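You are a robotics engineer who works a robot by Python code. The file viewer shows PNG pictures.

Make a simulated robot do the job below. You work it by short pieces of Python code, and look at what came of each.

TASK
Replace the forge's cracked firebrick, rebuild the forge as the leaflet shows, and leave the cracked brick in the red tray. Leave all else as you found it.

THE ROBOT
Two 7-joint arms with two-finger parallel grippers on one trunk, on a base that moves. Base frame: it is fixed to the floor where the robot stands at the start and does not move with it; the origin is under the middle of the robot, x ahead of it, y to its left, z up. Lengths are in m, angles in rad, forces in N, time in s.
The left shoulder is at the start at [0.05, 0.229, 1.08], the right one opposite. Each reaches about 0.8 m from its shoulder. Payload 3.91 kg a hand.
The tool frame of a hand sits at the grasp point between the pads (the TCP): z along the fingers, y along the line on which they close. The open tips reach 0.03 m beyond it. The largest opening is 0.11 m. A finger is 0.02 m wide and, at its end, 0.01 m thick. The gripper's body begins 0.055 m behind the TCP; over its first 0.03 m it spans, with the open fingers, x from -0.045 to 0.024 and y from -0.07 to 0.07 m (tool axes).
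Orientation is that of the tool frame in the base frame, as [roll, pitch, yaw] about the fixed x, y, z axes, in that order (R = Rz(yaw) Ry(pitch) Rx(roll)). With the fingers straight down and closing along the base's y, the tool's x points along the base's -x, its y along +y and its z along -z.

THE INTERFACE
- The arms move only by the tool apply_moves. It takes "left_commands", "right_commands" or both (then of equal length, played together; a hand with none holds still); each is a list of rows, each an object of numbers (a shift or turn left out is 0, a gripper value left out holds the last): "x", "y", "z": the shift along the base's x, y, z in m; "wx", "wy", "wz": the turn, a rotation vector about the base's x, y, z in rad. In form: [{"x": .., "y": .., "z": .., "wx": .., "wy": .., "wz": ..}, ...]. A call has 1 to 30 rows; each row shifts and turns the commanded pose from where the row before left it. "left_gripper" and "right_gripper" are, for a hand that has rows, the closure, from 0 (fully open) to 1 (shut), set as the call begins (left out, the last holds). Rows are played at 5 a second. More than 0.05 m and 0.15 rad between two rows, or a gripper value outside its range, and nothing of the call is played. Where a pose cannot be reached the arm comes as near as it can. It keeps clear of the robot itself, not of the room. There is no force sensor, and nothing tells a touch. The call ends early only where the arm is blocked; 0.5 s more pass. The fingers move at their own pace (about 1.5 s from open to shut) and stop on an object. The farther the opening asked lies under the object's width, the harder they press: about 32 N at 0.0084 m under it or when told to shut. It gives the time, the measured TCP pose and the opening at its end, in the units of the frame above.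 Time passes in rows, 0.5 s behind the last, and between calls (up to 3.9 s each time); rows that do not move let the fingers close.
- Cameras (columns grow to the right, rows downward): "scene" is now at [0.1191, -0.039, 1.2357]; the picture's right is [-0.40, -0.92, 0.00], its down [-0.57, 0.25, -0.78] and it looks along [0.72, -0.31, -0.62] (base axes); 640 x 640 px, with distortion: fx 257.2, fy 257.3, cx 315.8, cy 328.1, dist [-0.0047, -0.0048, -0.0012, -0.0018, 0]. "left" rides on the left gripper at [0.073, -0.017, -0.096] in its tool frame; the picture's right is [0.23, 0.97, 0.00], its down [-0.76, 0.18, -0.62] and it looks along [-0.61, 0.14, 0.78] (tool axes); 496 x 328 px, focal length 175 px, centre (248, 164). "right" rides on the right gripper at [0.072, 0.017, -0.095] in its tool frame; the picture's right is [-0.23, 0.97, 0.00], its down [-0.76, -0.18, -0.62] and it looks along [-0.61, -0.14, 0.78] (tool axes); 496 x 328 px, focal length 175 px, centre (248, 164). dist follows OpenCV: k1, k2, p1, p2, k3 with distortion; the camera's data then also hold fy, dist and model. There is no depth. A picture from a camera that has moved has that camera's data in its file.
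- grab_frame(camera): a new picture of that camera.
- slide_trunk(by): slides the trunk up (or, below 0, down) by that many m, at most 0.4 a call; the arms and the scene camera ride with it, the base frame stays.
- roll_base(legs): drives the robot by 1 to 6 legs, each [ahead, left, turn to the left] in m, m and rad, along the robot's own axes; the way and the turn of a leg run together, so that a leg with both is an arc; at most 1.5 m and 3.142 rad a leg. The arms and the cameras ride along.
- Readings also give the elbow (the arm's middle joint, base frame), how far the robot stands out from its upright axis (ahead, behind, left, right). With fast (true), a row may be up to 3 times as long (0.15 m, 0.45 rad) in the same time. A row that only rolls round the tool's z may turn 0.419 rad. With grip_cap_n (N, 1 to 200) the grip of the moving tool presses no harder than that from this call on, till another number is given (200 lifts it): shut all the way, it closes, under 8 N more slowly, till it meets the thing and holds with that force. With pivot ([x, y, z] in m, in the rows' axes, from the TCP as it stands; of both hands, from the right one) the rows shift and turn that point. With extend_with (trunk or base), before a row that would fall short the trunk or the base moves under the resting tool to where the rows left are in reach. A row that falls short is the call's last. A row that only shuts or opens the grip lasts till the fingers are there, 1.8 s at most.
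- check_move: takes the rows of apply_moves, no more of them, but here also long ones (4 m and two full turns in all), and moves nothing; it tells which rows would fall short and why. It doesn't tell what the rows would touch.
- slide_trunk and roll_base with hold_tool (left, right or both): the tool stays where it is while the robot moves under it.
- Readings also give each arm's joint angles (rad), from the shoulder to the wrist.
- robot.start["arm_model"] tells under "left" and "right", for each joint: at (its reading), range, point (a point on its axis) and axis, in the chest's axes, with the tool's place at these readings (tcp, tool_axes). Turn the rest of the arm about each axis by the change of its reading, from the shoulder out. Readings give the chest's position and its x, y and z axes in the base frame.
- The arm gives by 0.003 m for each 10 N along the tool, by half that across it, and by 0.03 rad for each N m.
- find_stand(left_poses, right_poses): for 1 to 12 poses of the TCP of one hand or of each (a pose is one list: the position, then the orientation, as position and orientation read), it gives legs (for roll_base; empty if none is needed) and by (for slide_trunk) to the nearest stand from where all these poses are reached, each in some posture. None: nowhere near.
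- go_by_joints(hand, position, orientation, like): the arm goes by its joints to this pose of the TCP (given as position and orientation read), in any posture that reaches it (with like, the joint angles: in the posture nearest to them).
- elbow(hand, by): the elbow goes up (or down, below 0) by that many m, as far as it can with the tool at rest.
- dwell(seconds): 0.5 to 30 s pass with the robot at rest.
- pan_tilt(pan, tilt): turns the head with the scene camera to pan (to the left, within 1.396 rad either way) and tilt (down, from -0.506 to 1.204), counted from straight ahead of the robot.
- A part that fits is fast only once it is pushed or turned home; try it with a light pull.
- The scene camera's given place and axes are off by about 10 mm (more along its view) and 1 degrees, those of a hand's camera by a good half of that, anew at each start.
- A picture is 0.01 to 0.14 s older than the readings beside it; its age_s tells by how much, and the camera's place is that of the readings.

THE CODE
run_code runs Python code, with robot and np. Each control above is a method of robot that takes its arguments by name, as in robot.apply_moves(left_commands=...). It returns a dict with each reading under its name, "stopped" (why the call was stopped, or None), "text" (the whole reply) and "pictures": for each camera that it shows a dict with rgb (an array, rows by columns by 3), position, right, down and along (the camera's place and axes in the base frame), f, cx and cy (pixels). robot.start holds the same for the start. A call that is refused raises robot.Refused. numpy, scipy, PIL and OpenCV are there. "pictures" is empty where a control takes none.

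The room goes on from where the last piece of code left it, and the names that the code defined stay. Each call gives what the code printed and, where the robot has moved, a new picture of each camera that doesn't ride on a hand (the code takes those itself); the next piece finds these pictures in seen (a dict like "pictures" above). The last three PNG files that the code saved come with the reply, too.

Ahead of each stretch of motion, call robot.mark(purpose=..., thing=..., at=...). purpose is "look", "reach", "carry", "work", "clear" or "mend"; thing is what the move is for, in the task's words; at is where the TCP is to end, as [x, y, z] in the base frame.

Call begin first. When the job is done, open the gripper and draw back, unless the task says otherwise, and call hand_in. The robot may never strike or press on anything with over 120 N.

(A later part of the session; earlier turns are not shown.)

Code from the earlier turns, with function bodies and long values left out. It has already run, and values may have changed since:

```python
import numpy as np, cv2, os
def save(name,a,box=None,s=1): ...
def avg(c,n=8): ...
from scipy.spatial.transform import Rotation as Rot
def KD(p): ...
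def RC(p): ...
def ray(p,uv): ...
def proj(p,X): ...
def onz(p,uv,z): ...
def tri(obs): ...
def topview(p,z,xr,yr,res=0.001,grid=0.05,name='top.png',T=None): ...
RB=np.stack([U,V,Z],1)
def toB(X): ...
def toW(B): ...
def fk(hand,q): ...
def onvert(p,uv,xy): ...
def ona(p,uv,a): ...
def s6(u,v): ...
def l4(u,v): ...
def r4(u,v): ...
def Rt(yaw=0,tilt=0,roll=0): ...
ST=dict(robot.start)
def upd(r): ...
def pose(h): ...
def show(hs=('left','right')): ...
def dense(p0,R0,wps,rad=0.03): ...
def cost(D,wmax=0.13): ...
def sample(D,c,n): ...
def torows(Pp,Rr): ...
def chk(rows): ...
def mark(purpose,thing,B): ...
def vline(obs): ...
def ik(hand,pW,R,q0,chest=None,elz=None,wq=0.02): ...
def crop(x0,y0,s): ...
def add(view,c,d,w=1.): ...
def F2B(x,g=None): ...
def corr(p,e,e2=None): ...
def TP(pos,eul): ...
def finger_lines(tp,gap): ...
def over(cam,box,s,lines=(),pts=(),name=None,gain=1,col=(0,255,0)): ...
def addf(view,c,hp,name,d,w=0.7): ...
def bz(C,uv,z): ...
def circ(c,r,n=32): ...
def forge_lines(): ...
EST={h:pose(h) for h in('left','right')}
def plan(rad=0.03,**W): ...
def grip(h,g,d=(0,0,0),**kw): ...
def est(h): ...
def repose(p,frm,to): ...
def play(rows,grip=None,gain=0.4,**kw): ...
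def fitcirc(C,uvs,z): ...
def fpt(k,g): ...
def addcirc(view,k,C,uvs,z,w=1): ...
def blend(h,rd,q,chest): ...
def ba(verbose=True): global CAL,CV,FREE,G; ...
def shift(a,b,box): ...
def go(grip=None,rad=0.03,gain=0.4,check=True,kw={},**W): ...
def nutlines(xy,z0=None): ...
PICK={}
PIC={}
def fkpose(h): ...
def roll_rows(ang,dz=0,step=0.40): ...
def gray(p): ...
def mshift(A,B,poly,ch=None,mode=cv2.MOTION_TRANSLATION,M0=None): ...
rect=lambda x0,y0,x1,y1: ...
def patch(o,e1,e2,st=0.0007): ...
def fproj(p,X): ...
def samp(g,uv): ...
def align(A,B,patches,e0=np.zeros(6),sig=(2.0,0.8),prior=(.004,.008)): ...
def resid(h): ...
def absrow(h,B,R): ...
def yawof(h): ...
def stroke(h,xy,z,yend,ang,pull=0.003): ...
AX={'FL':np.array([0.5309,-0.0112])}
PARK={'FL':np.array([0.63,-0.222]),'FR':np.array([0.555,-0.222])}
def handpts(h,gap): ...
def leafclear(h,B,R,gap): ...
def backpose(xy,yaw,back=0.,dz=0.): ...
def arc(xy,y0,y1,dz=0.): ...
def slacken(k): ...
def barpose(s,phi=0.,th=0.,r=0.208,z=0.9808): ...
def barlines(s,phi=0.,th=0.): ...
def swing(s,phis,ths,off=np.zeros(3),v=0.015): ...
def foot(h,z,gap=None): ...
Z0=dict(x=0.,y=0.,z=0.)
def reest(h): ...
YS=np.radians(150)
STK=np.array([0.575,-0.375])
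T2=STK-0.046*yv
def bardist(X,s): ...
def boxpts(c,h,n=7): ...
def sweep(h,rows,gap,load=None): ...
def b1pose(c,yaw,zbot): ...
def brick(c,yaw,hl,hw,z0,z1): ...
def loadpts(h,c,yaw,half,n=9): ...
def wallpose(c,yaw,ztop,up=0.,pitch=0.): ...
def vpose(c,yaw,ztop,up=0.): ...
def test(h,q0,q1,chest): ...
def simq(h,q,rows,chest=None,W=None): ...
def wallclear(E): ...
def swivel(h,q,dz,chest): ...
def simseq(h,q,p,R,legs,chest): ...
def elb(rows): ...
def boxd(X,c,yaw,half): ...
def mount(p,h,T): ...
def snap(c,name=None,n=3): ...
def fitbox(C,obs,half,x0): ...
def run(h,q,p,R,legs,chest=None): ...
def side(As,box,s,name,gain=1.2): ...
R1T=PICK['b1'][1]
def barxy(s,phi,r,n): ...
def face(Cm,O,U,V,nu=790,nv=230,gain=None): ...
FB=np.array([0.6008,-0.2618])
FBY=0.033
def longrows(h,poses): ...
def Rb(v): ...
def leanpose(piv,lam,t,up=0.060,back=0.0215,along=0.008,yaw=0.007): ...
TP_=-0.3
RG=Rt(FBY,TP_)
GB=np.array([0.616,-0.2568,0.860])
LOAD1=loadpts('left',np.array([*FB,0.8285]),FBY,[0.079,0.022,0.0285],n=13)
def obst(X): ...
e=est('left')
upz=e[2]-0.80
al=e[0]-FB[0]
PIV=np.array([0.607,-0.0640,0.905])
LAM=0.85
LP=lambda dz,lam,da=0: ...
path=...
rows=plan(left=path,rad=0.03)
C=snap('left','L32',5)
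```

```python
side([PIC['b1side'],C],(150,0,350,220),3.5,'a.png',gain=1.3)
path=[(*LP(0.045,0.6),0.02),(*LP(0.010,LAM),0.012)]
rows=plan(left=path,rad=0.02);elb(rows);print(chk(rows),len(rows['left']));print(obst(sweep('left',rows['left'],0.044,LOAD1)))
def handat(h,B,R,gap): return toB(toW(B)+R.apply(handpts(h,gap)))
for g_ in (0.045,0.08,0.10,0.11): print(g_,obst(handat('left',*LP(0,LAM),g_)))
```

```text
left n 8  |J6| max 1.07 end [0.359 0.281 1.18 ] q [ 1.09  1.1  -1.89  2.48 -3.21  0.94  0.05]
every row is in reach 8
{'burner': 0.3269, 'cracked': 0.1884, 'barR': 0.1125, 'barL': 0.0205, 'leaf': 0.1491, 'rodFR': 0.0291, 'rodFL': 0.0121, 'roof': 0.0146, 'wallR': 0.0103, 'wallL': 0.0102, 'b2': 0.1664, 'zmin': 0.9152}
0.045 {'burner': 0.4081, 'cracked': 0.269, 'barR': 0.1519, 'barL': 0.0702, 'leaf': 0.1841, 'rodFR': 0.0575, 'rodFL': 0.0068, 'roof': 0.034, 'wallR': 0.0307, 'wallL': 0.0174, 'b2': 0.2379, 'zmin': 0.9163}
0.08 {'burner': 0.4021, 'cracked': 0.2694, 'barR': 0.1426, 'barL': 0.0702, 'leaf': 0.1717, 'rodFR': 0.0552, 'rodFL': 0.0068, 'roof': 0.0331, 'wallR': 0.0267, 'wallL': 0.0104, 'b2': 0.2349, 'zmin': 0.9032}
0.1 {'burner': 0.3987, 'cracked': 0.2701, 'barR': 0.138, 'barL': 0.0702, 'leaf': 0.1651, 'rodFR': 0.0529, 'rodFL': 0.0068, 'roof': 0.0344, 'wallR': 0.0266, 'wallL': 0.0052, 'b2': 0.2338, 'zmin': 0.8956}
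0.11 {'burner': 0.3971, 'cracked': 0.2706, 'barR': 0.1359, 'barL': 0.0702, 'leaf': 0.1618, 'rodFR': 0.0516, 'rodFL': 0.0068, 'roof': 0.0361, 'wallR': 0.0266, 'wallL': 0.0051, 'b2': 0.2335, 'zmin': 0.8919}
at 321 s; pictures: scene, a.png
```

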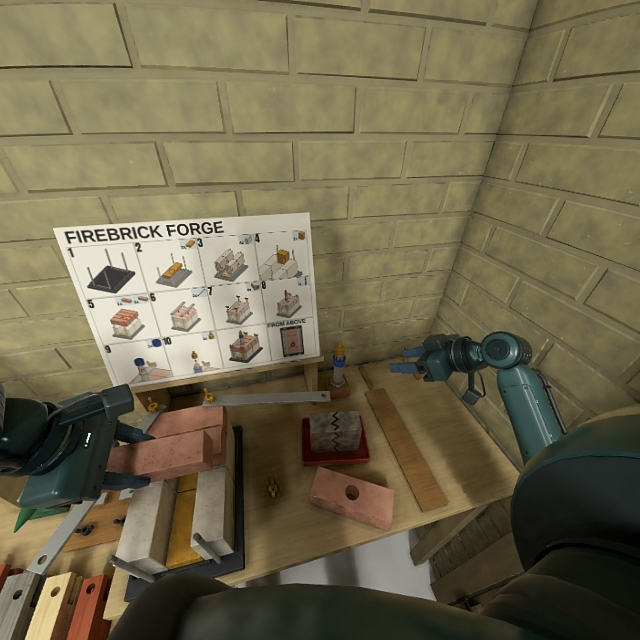

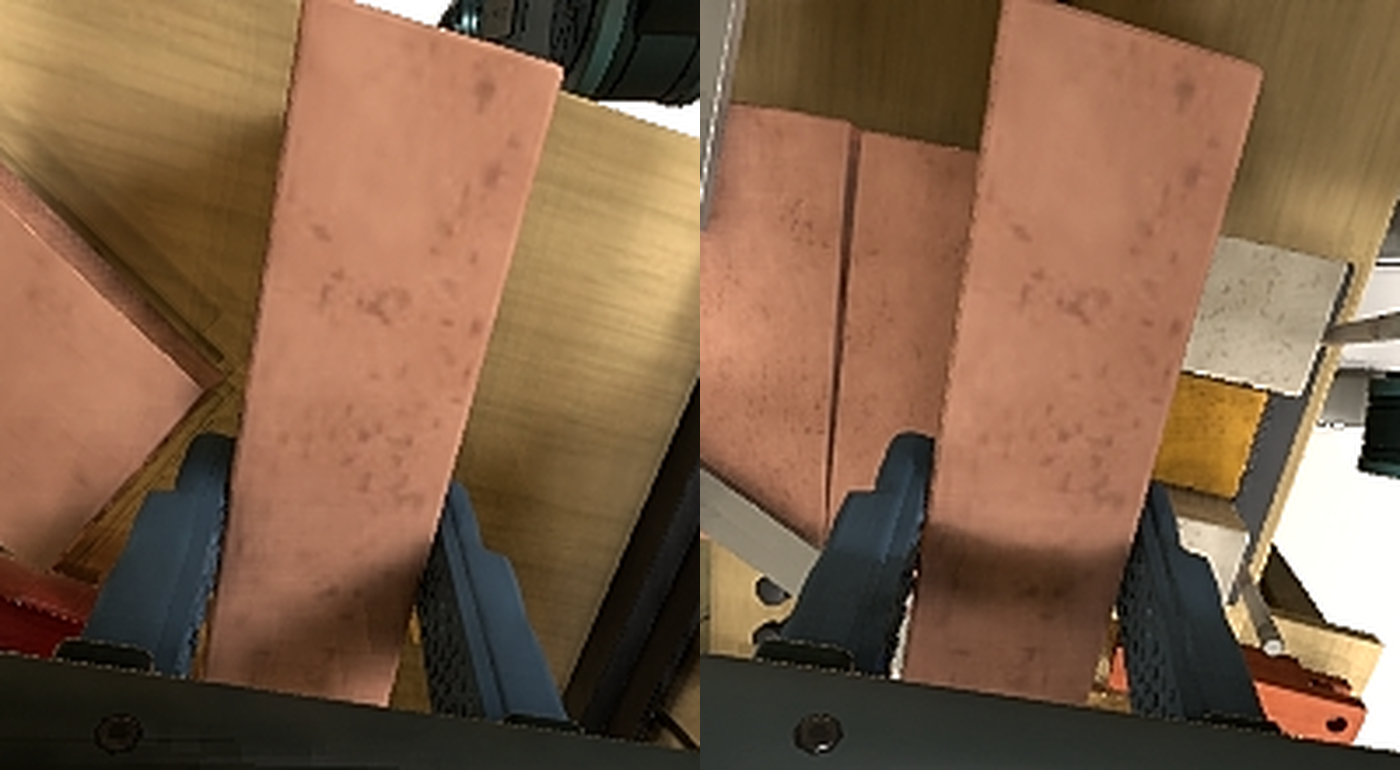

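```python
PIV=np.array([0.611,-0.070,0.905])
def intool(B,R,X): return R.inv().apply(toW(np.array(X))-toW(B))
for lam in (0.8,0.85,0.9):
    print(lam,intool(*LP(0,lam),[*AX['FL'],0.965]).round(4),intool(*LP(0,lam),[*AX['FR'],0.965]).round(4))
path=[(*LP(0.045,0.6),0.02),(*LP(0.008,LAM),0.012)]
rows=plan(left=path,rad=0.02);elb(rows);print(chk(rows),len(rows['left']));print(obst(sweep('left',rows['left'],0.044,LOAD1)))
for g_ in (0.045,0.11): print(g_,obst(handat('left',*LP(0,LAM),g_)))
```

```text
0.8 [-0.0308  0.035  -0.0502] [ 0.0734  0.035  -0.0179]
0.85 [-0.0306  0.03   -0.0507] [ 0.0736  0.03   -0.0184]
0.9 [-0.0306  0.025  -0.0509] [ 0.0737  0.025  -0.0186]
left n 8  |J6| max 1.07 end [0.368 0.277 1.176] q [ 1.09  1.07 -1.89  2.47 -3.21  0.96  0.05]
every row is in reach 8
{'burner': 0.3238, 'cracked': 0.1812, 'barR': 0.1087, 'barL': 0.0241, 'leaf': 0.1486, 'rodFR': 0.0331, 'rodFL': 0.0092, 'roof': 0.0103, 'wallR': 0.0083, 'wallL': 0.0082, 'b2': 0.1607, 'zmin': 0.9132}
0.045 {'burner': 0.4009, 'cracked': 0.2623, 'barR': 0.1466, 'barL': 0.0738, 'leaf': 0.1801, 'rodFR': 0.0532, 'rodFL': 0.0037, 'roof': 0.0306, 'wallR': 0.0256, 'wallL': 0.0224, 'b2': 0.232, 'zmin': 0.9163}
0.11 {'burner': 0.3899, 'cracked': 0.2643, 'barR': 0.1306, 'barL': 0.0738, 'leaf': 0.1578, 'rodFR': 0.0475, 'rodFL': 0.0037, 'roof': 0.0346, 'wallR': 0.0206, 'wallL': 0.0103, 'b2': 0.2271, 'zmin': 0.8919}
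at 321 s; pictures: scene
```

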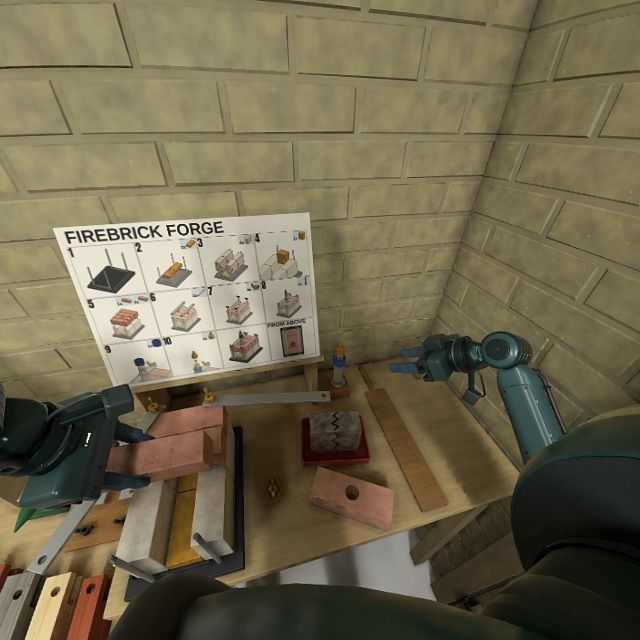

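```python
PIV=np.array([0.602,-0.067,0.905]);LAM=0.83
print(intool(*LP(0,LAM),[*AX['FL'],0.965]).round(4),obst(handat('left',*LP(0,LAM),0.11)))
path=[(*LP(0.05,0.55,0.004),0.02),(*LP(0.012,LAM,0.002),0.012),(*LP(0.002,LAM),0.006)]
rows=plan(left=path,rad=0.01);print(obst(sweep('left',rows['left'],0.044,LOAD1)))
go(left=path,rad=0.01,gain=0.2)
C=snap('left','L33',5);show(['left']);print(resid('left'))
over(C,(100,0,400,220),3.5,name='a.png',gain=1.2)
S=snap('scene',None,4);over(S,(60,420,260,600),5,name='b.png',gain=1.4)
```

```text
[-0.0297  0.0259 -0.0433] {'burner': 0.3961, 'cracked': 0.2684, 'barR': 0.1379, 'barL': 0.0746, 'leaf': 0.1651, 'rodFR': 0.0472, 'rodFL': 0.0078, 'roof': 0.0372, 'wallR': 0.0237, 'wallL': 0.0099, 'b2': 0.2317, 'zmin': 0.8929}
{'burner': 0.3268, 'cracked': 0.1848, 'barR': 0.1129, 'barL': 0.024, 'leaf': 0.1493, 'rodFR': 0.0248, 'rodFL': 0.0093, 'roof': 0.0168, 'wallR': 0.0023, 'wallL': 0.0022, 'b2': 0.1599, 'zmin': 0.9072}
left n 10  |J6| max 1.07 end [0.362 0.279 1.176] q [ 1.08  1.09 -1.9   2.47 -3.21  0.95  0.05]
  left read-est mm [ 0.8  0.9 -1.7] mrad [-4.  2.  4.] | fk-est [ 0.7  0.8 -0.9] [-5. -0.  6.] gap 0.0447
left B [ 0.5735 -0.0512  0.9625] z [ 0.707 -0.29  -0.645] yaw 1.586 gap 0.0447 elbB [0.195 0.158 1.002] q [-0.265, 0.625, -0.398, 2.466, -2.861, 1.044, -1.08]
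t 324.6 stopped None chest [ 0.2614 -0.2405  1.2574]
[ 0.0006  0.0007 -0.001 ]
at 325 s; pictures: scene, a.png, b.png
```

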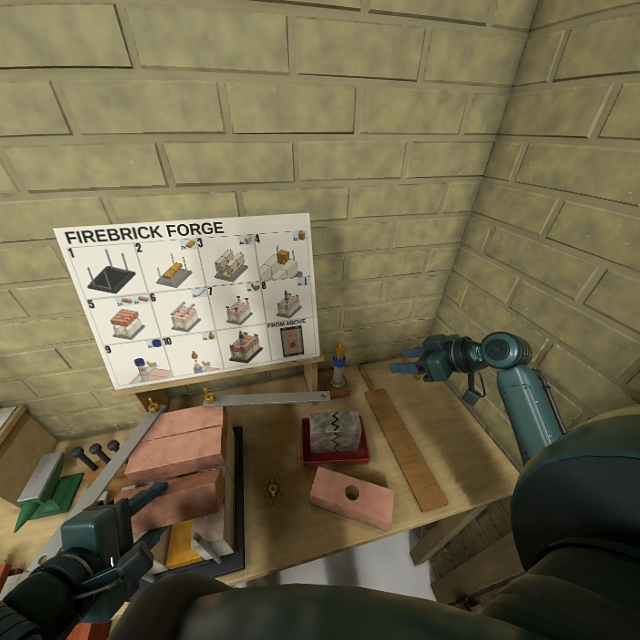

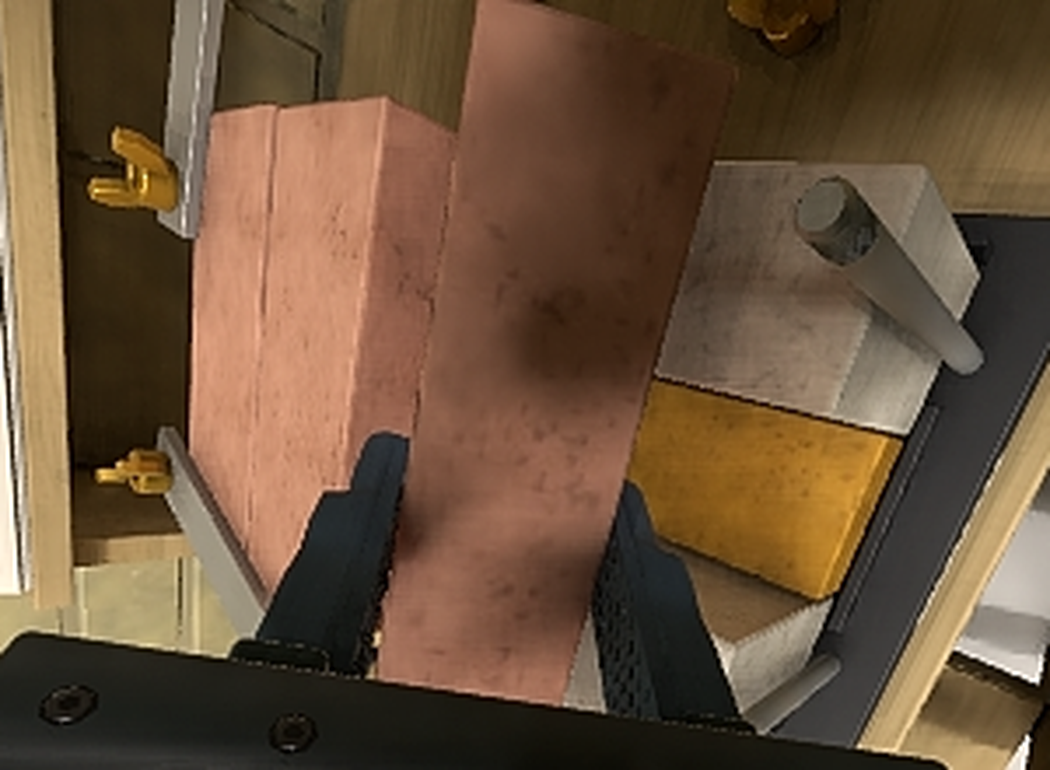

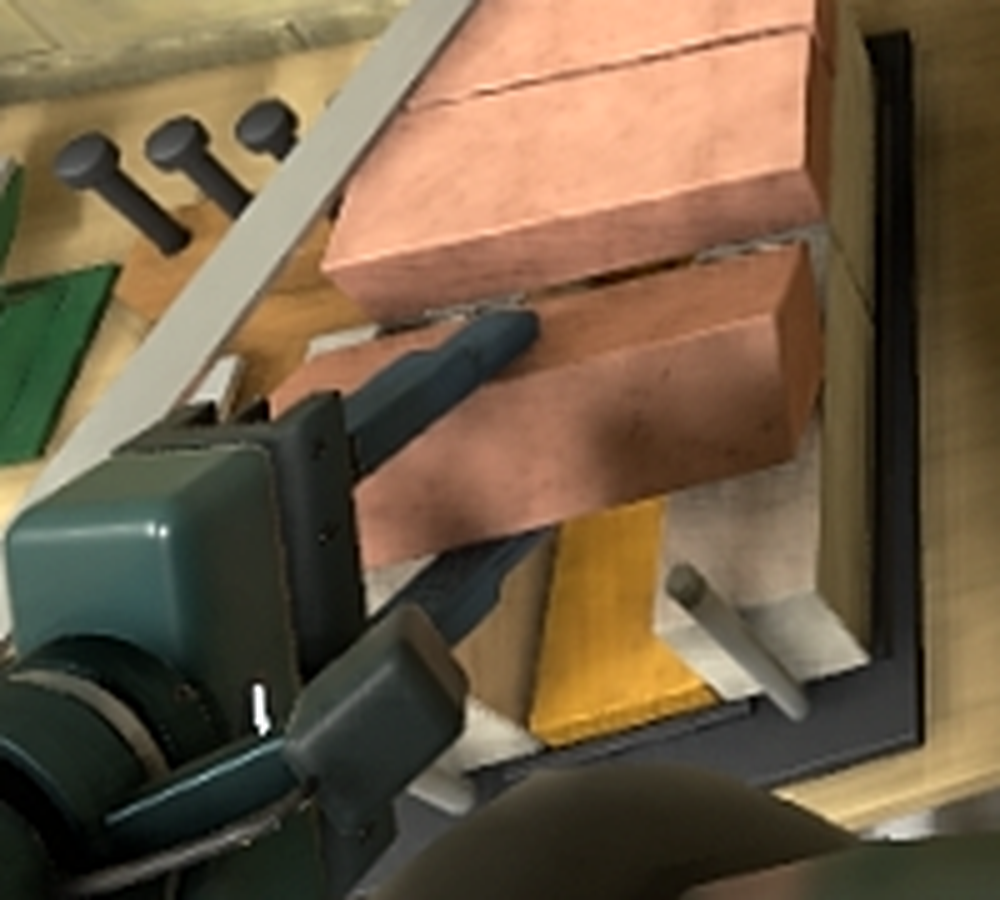

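```python
play({'left':[dict(z=-0.002),dict(z=-0.0015)]},gain=0);print(resid('left'))
C2=snap('left','L34',5)
M,cc=mshift(C,C2,rect(320,40,390,120));print('bg',M[:,2].round(2),cc)
pr=lambda Cm:proj(Cm,toW([*AX['FR'],0.93]))[0];print('expected',(pr(C2)-pr(C)).round(2))
```

```text
left read-est mm [-0.8  0.4  2. ] mrad [ 3. -5.  3.] | fk-est [-0.3 -0.   1.7] [ 0. -5.  3.] gap 0.0447
[-0.0005  0.0001  0.0018]
bg [-0.73  0.33] 0.9700459370065557
expected [-1.34 -1.44]
at 325 s; pictures: scene
```

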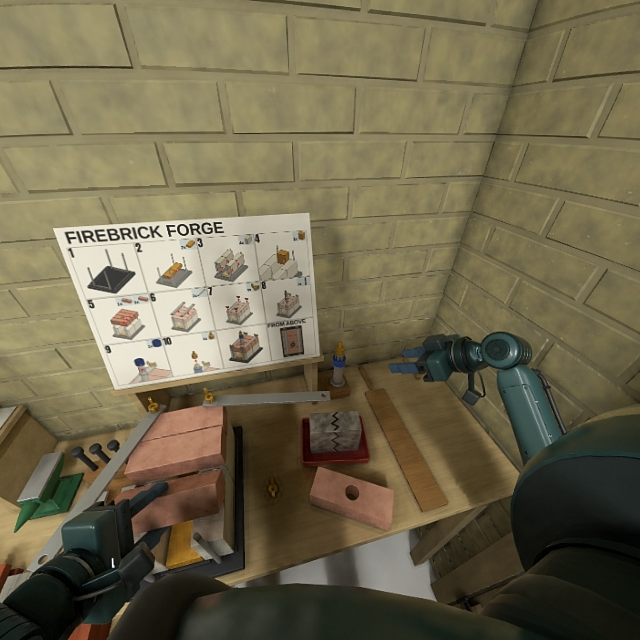

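```python
d=toW([-0.005,0,0]);fw=dict(x=float(d[0]),y=float(d[1]),z=0.0)
play({'left':[dict(z=0.0012),{},{},{},{},fw,fw]},grip={'left':0.11},gain=0.3)
C=snap('left','L35',5)
over(C,(100,0,400,220),3.5,name='a.png',gain=1.3,lines=brick((0.5735,-0.067),np.pi/2+0.007,0.079,0.0285,0.9045,0.9493))
S=snap('scene',None,4);over(S,(60,420,260,600),5,name='b.png',gain=1.4)
```

```text
left read-est mm [ 0.3  1.3 -0.1] mrad [-3. -7.  2.] | fk-est [-0.1  0.7 -0.3] [-3. -6.  3.] gap 0.1097
at 327 s; pictures: scene, a.png, b.png
```

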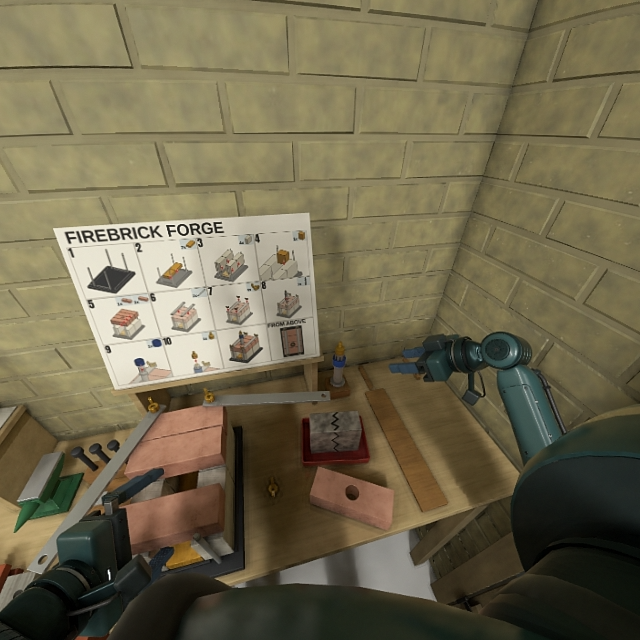

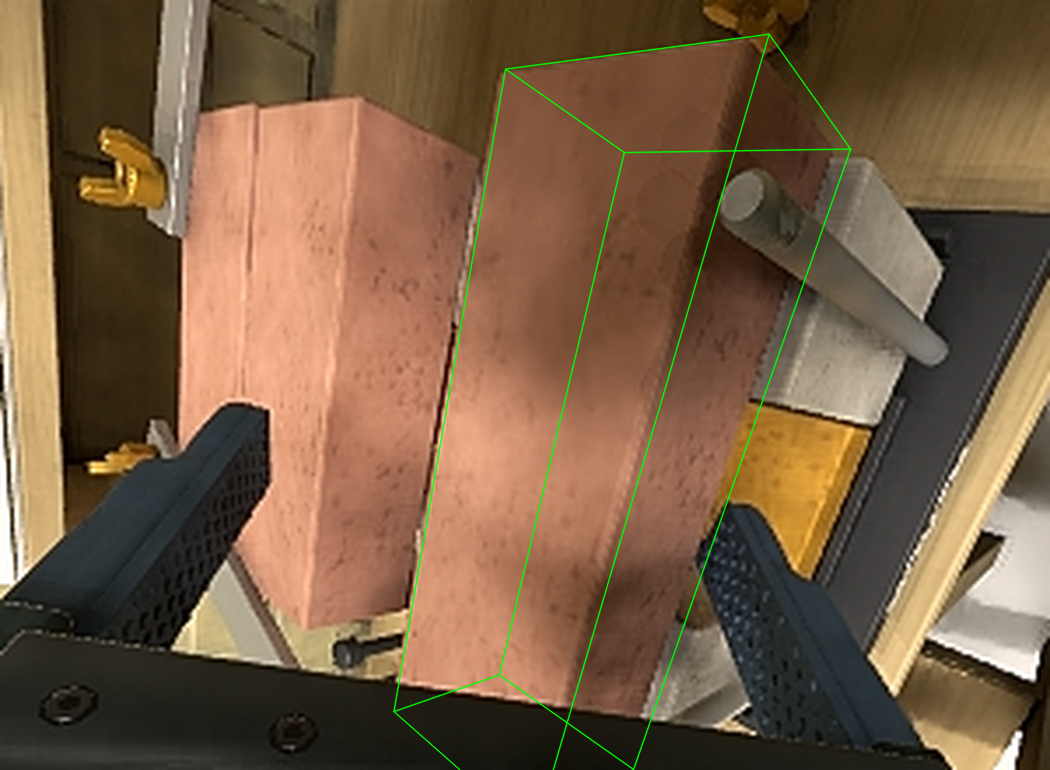

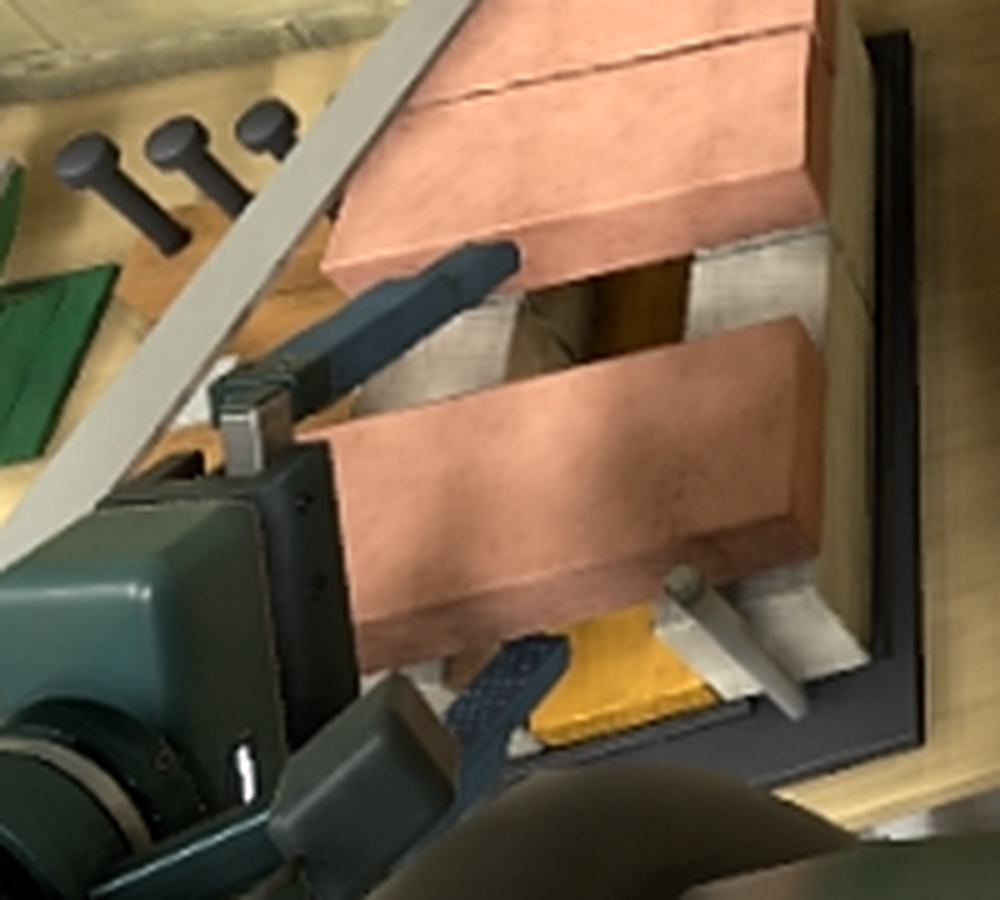

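```python
def Rlean(lam,t=-0.33,yaw=0.007): return Rb(Rot.from_euler('z',yaw).apply([0,-lam,0]))*Rt(np.pi/2+yaw,t)
e=est('left');zt_=RB.T@EST['left'][1].as_matrix()[:,2];print(e,zt_)
b1c=np.array([0.576,-0.066,0.927]);b1d=lambda X:round(float(boxd(X,b1c,np.pi/2+0.007,[0.079,0.0285,0.0225])),4)
p1=[(e-0.02*zt_+[-0.002,0,0],Rlean(0.80,-0.3),0.015),(np.array([0.553,-0.052,0.988]),Rlean(0.52),0.02)]
rows=plan(left=p1,rad=0.01);X=sweep('left',rows['left'],0.11);print(obst(X),b1d(X),b1d(X[len(X)//3:]))
G1=np.array([0.576,-0.0625,0.9455])
p2=[(np.array([0.570,-0.060,0.975]),Rlean(0.17),0.02),(G1+[0,0,0.008],Rlean(0,-0.35),0.015),(G1,Rlean(0,-0.35),0.01)]
sv=EST['left'];EST['left']=(toW(p1[-1][0]),p1[-1][1]);rows2=plan(left=p2,rad=0.01)
for g_ in (0.11,0.08):
    X=sweep('left',rows2['left'],g_);print(g_,obst(X),b1d(X))
EST['left']=sv
print(robot.check_move(left_commands=longrows('left',[w[:2] for w in p1+p2]))['text'])
```

```text
[ 0.5629 -0.0517  0.9616] [ 0.7087 -0.2905 -0.643 ]
{'burner': 0.4023, 'cracked': 0.2717, 'barR': 0.148, 'barL': 0.0781, 'leaf': 0.175, 'rodFR': 0.0459, 'rodFL': 0.0168, 'roof': 0.0435, 'wallR': 0.0243, 'wallL': 0.012, 'b2': 0.2343, 'zmin': 0.8929} 0.0025 0.0123
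0.11 {'burner': 0.3654, 'cracked': 0.2414, 'barR': 0.1209, 'barL': 0.0561, 'leaf': 0.1503, 'rodFR': 0.0344, 'rodFL': 0.0217, 'roof': 0.005, 'wallR': 0.0198, 'wallL': 0.0296, 'b2': 0.2279, 'zmin': 0.9139} 0.0243
0.08 {'burner': 0.3654, 'cracked': 0.2446, 'barR': 0.1337, 'barL': 0.0561, 'leaf': 0.1512, 'rodFR': 0.0338, 'rodFL': 0.0217, 'roof': 0.02, 'wallR': 0.0198, 'wallL': 0.0296, 'b2': 0.2255, 'zmin': 0.9139} 0.0093
left hand would fall short: row 1, 2 (row 1: joint 4, 5 at its end (1 is at the shoulder); short by 0.014 m and 0.017 rad; another posture of the arm reaches the last pose; with extend_with the robot looks for a place from which the rows are in reach)
at 327 s; pictures: scene
```

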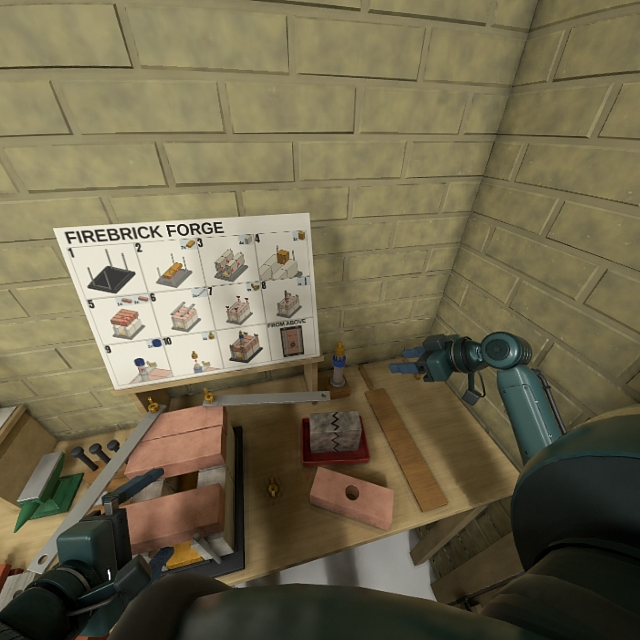

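```python
p1=[(np.array([0.564,-0.053,0.958]),Rlean(0.67,-0.31),0.012),(np.array([0.569,-0.058,0.956]),Rlean(0.35),0.015),(np.array([0.572,-0.0615,0.9455]),Rlean(0,-0.35),0.015)]
rows=plan(left=p1,rad=0.01);X=sweep('left',rows['left'],0.11);print(obst(X),b1d(X),b1d(X[len(X)//4:]),chk(rows))
go(left=p1,rad=0.01,gain=0.5)
C=snap('left','L36',5);show(['left'])
side([C,PIC['b1grip']],(100,0,380,230),2.8,'a.png')
```

```text
{'burner': 0.3686, 'cracked': 0.2432, 'barR': 0.1251, 'barL': 0.0567, 'leaf': 0.1542, 'rodFR': 0.0363, 'rodFL': 0.0144, 'roof': 0.009, 'wallR': 0.0204, 'wallL': 0.0122, 'b2': 0.2281, 'zmin': 0.8922} 0.0028 0.0093 every row is in reach
left n 8  |J6| max 1.79 end [0.343 0.162 1.007] q [ 0.32  0.55 -0.56  2.14 -2.15  1.79 -0.81]
  left read-est mm [-0.4  0.8  0.4] mrad [-0.  4.  4.] | fk-est [-0.7  0.2 -0.1] [-1.  5.  5.] gap 0.1097
left B [ 0.5716 -0.0607  0.9459] z [-0.    -0.343 -0.939] yaw 1.582 gap 0.1097 elbB [0.345 0.156 1.007] q [0.309, 0.541, -0.546, 2.138, -2.155, 1.805, -0.817]
t 329.1 stopped None chest [ 0.2605 -0.2407  1.2579]
at 329 s; pictures: scene, a.png
```

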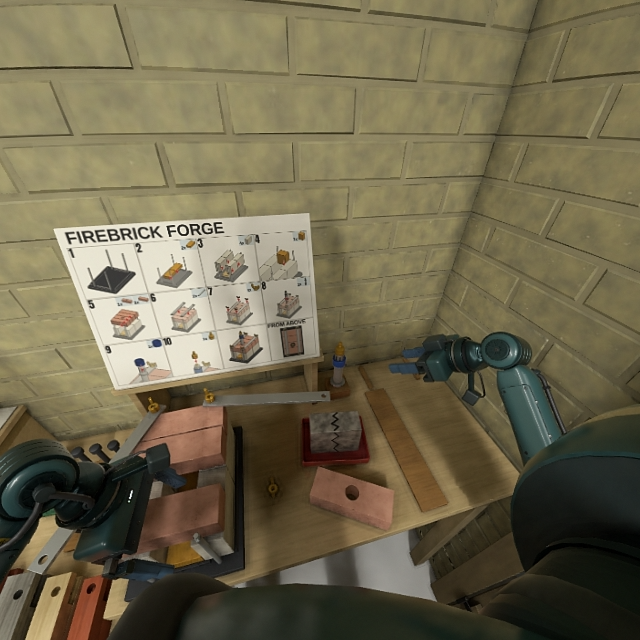

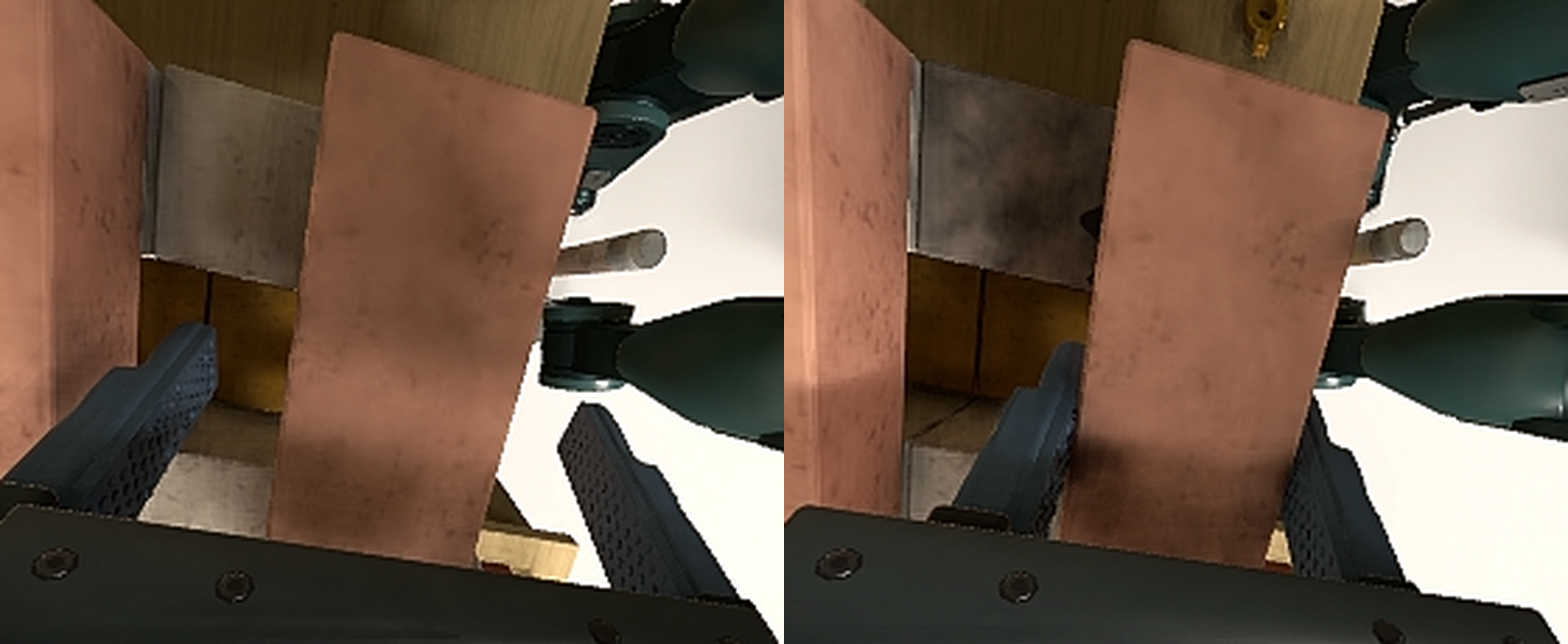

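```python
grip('left',0,d=(0.002,-0.0008,0),gain=0.3)
C=snap('left','L37',4)
M,cc=mshift(PIC['b1grip'],C,[(215,8),(320,35),(312,55),(215,30)]);print('end',M[:,2].round(2),cc)
e=est('left');print(e)
B1T=PICK['b1'][0]+[-0.0012,0,0]
mark('carry','front roof brick',B1T)
go(left=[(e+[0,0,0.003],None,0.005),(B1T+[0,0,0.0025],R1T,0.005)],rad=0.002,gain=0.3)
C=snap('left','L38',4)
side([C,PIC['b1grip']],(100,0,380,230),2.8,'a.png')
for nm,rc in (('roof3',rect(60,0,148,150)),('rod',rect(312,72,335,98)),('brick',[(215,8),(320,35),(312,55),(215,30)])):
    try: M,cc=mshift(PIC['b1grip'],C,rc);print(nm,M[:,2].round(2),round(cc,3))
    except Exception as ex: print(nm,'fail')
print(est('left'),resid('left'))
```

```text
left read-est mm [-1.1  0.1 -0.4] mrad [0. 0. 2.] | fk-est [ 0.2 -0.5 -0.8] [-2.  1.  2.] gap 0.0569
end [ 1.06 -0.08] 0.8691136824913527
[ 0.5736 -0.0622  0.9453]
left n 4  |J6| max 1.78 end [0.341 0.168 1.011] q [ 0.31  0.58 -0.57  2.16 -2.13  1.78 -0.79]
  left read-est mm [-0.6 -0.3  1.4] mrad [-2. -3. -4.] | fk-est [-0.1 -0.1  0.3] [ 0. -3. -3.] gap 0.0569
roof3 [1.23 1.92] 0.879
rod [-4.15 -1.03] 0.968
brick [-0.55 -0.72] 0.833
[ 0.5652 -0.0605  0.9486] [-0.0002 -0.0002  0.0005]
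at 331 s; pictures: scene, a.png
```

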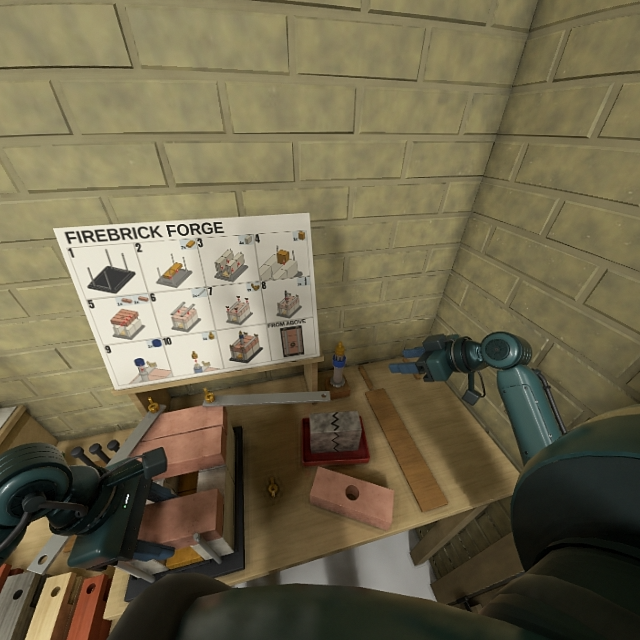

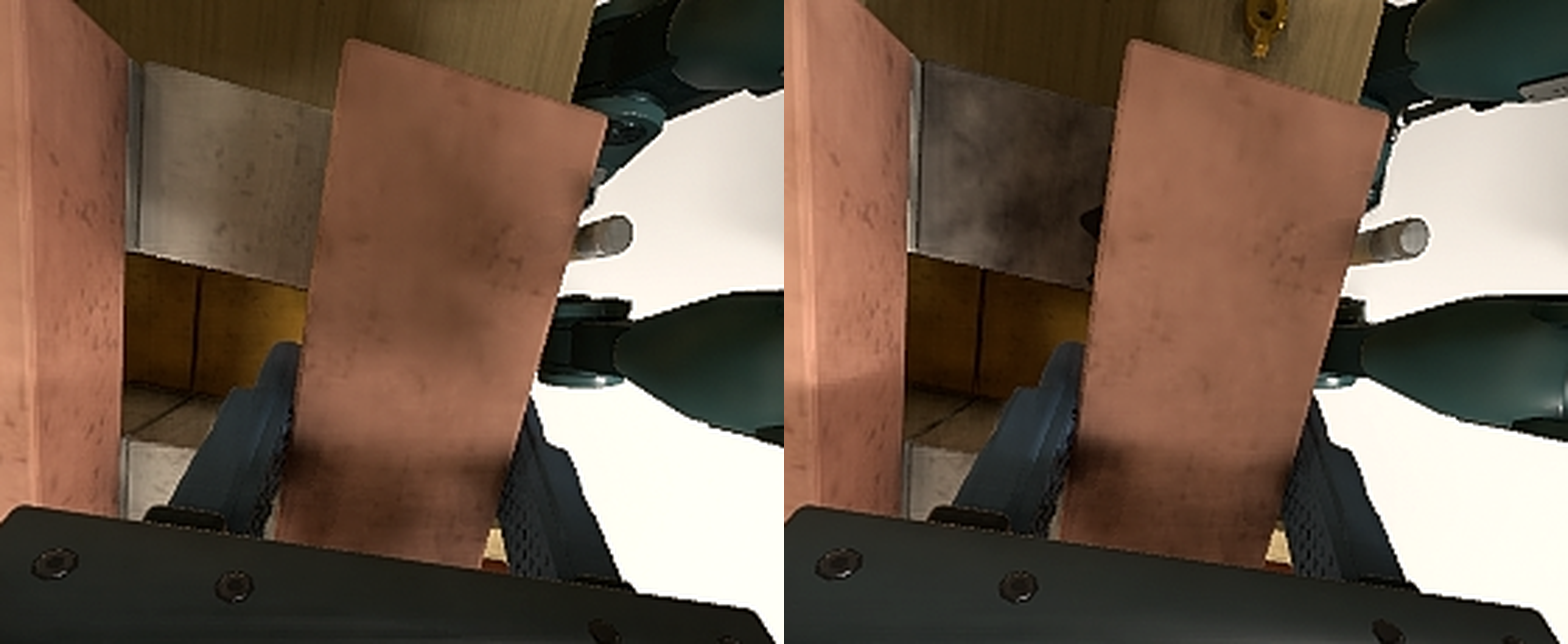

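```python
play({'left':[dict(z=-0.002),dict(z=-0.0018)]},gain=0);print(resid('left'))
mark('clear','front roof brick',est('left')+[0,0,0.07])
grip('left',0.079,d=(0,0,0.0006),gain=0.4)
C=snap('left','L39',4);side([C,PIC['b1open']],(100,0,380,230),2.8,'a.png')
T2B,R2_=PARK['b2'];print(T2B,T2,YS,Z0)
pth=[(est('left')+[0,0,0.075],Rt(1.6,-0.3),0.035),(np.array([0.585,-0.17,1.05]),Rt(2.05,-0.12)),(np.array([*T2B[:2],1.0]),R2_),(np.array([*T2B[:2],0.90]),R2_,0.03)]
rows=plan(left=pth,rad=0.04);o=simq('left',ST['left_joint angles'],rows['left']);print(np.array([x[1] for x in o]).round(3),o[-1][0].round(2));print(chk(rows));print(obst(sweep('left',rows['left'],0.079)))
```

```text
left read-est mm [1.4 0.5 1.5] mrad [-1. -2. -3.] | fk-est [ 0.5 -0.6  0.4] [-2. -2. -3.] gap 0.0569
[ 0.0009 -0.0002  0.0008]
  left read-est mm [1.5 0.5 1. ] mrad [-3. -2. -1.] | fk-est [ 0.5 -0.6 -0.2] [-2. -2. -3.] gap 0.0789
[ 0.598  -0.3353  0.8479] [ 0.598  -0.3352] 2.6179938779914944 {'x': 0.0, 'y': 0.0, 'z': 0.0}
[[ 0.35   0.18   1.022]
 [ 0.373  0.193  1.043]
 [ 0.406  0.202  1.071]
 [ 0.441  0.192  1.09 ]
 [ 0.477  0.173  1.11 ]
 [ 0.509  0.148  1.131]
 [ 0.533  0.115  1.144]
 [ 0.548  0.077  1.144]
 [ 0.556  0.039  1.141]
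 [ 0.558 -0.001  1.138]
 [ 0.554 -0.032  1.132]
 [ 0.549 -0.041  1.122]
 [ 0.543 -0.041  1.111]
 [ 0.537 -0.041  1.1  ]
 [ 0.535 -0.042  1.097]] [ 1.   -0.2  -1.57  1.4  -2.14  1.58  0.89]
every row is in reach
{'burner': 0.1477, 'cracked': 0.0577, 'barR': 0.033, 'barL': 0.0597, 'leaf': 0.0979, 'rodFR': 0.0326, 'rodFL': 0.0211, 'roof': 0.0309, 'wallR': 0.0233, 'wallL': 0.0288, 'b2': 0.026, 'zmin': 0.87}
at 333 s; pictures: scene, a.png
```

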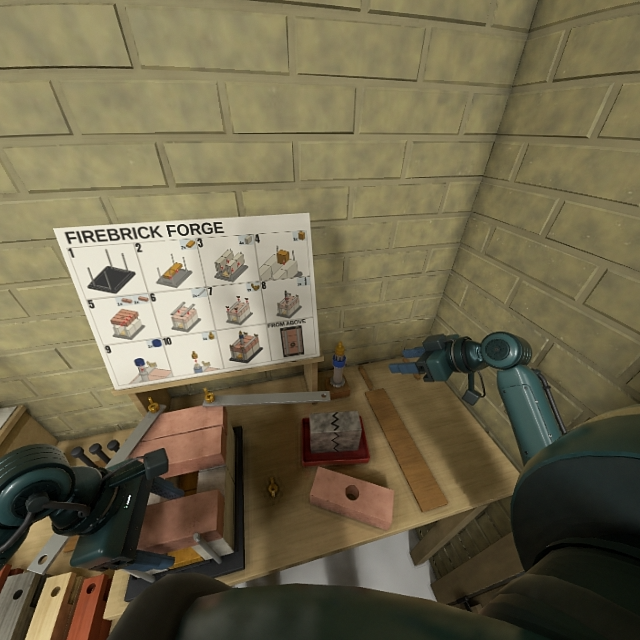

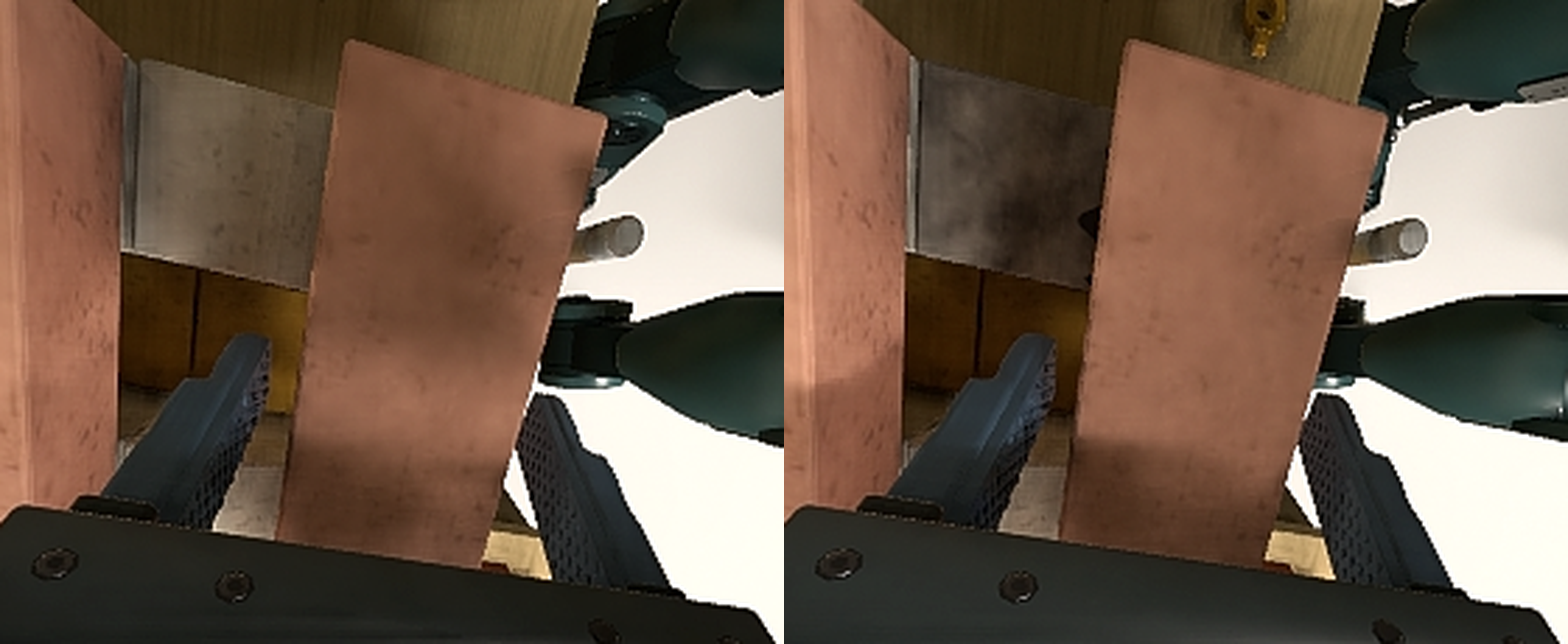

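```python
mark('reach','roof brick with the burner hole',[*T2B[:2],0.854])
go(left=pth,rad=0.04,gain=0.5)
C=snap('left','L40',5);show(['left'])
over(C,(120,20,400,220),4,name='a.png',gain=1.2,lines=brick(STK,1.047,0.079,0.0285,0.80,0.845)+foot('left',0.845)+[circ([*STK,0.845],0.014)])
side([PIC['b2park'],PIC['b2parkopen'],PIC['b2grip']],(150,40,380,220),2.2,'b.png')
```

```text
left n 15  |J6| max 1.79 end [ 0.535 -0.042  1.097] q [ 1.   -0.2  -1.57  1.4  -2.14  1.58  0.89]
  left read-est mm [ 1.  -0.2  0.2] mrad [ 3. -1.  1.] | fk-est [ 0.4  0.3 -1.1] [ 1. -1.  1.] gap 0.0789
left B [ 0.5989 -0.3354  0.9002] z [ 0.     0.003 -1.   ] yaw 2.617 gap 0.0789 elbB [ 0.545 -0.041  1.11 ] q [1.056, -0.195, -1.623, 1.395, -2.077, 1.536, 0.916]
t 336.0 stopped None chest [ 0.2606 -0.2405  1.2584]
at 336 s; pictures: scene, a.png, b.png
```

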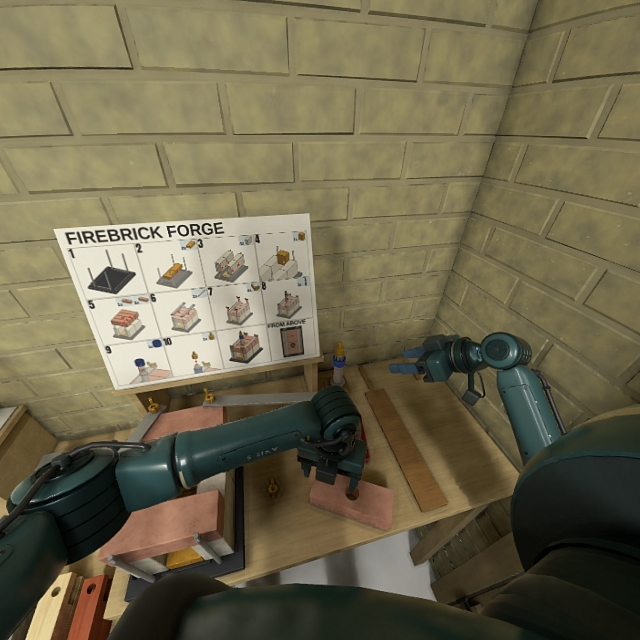

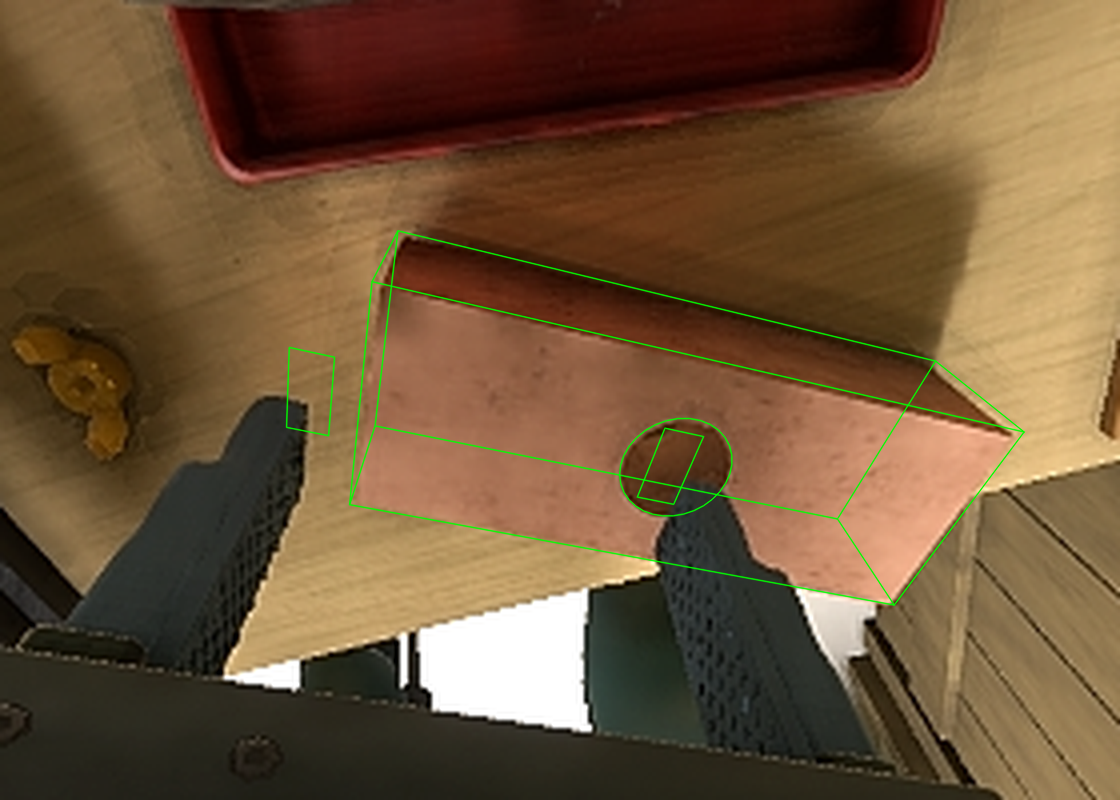

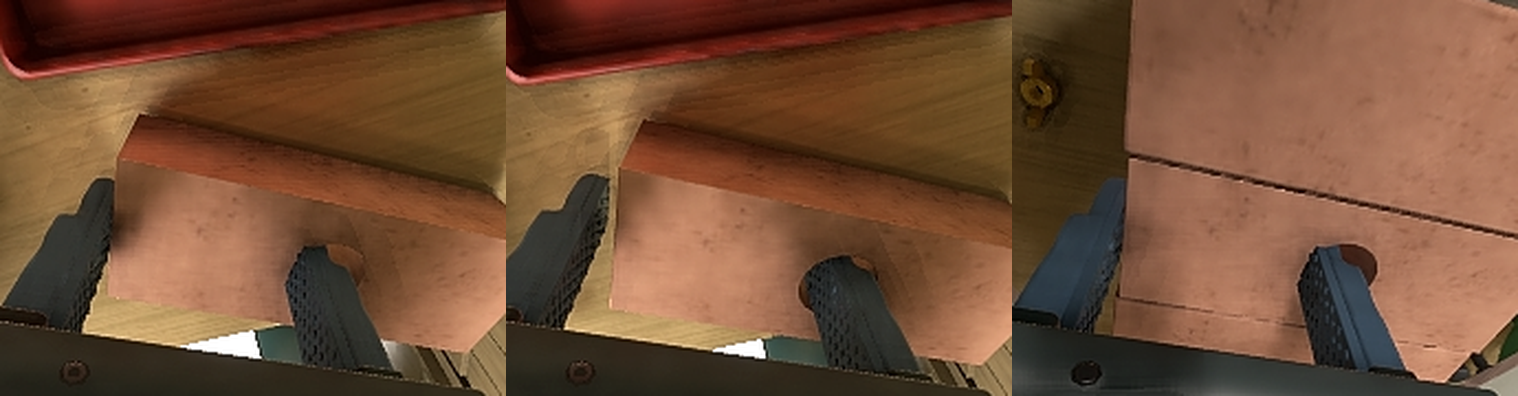

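```python
G2=np.array([0.5977,-0.3360,0.8528])
go(left=[(G2+[0,0,0.03],R2_,0.02),(G2,R2_,0.012)],gain=0.3,rad=0.002);print(resid('left'))
C=snap('left','L41',4)
side([C,PIC['b2open']],(170,70,360,200),4,'a.png')
```

```text
left n 5  |J6| max 1.52 end [ 0.53  -0.047  1.091] q [ 0.99 -0.21 -1.68  1.29 -2.13  1.44  0.87]
  left read-est mm [-0.9 -0.2  0.3] mrad [ 3. -1.  1.] | fk-est [ 0.3 -0.1 -0.3] [ 1. -3.  0.] gap 0.0789
[-0.0001 -0.0001 -0.0001]
at 337 s; pictures: scene, a.png
```

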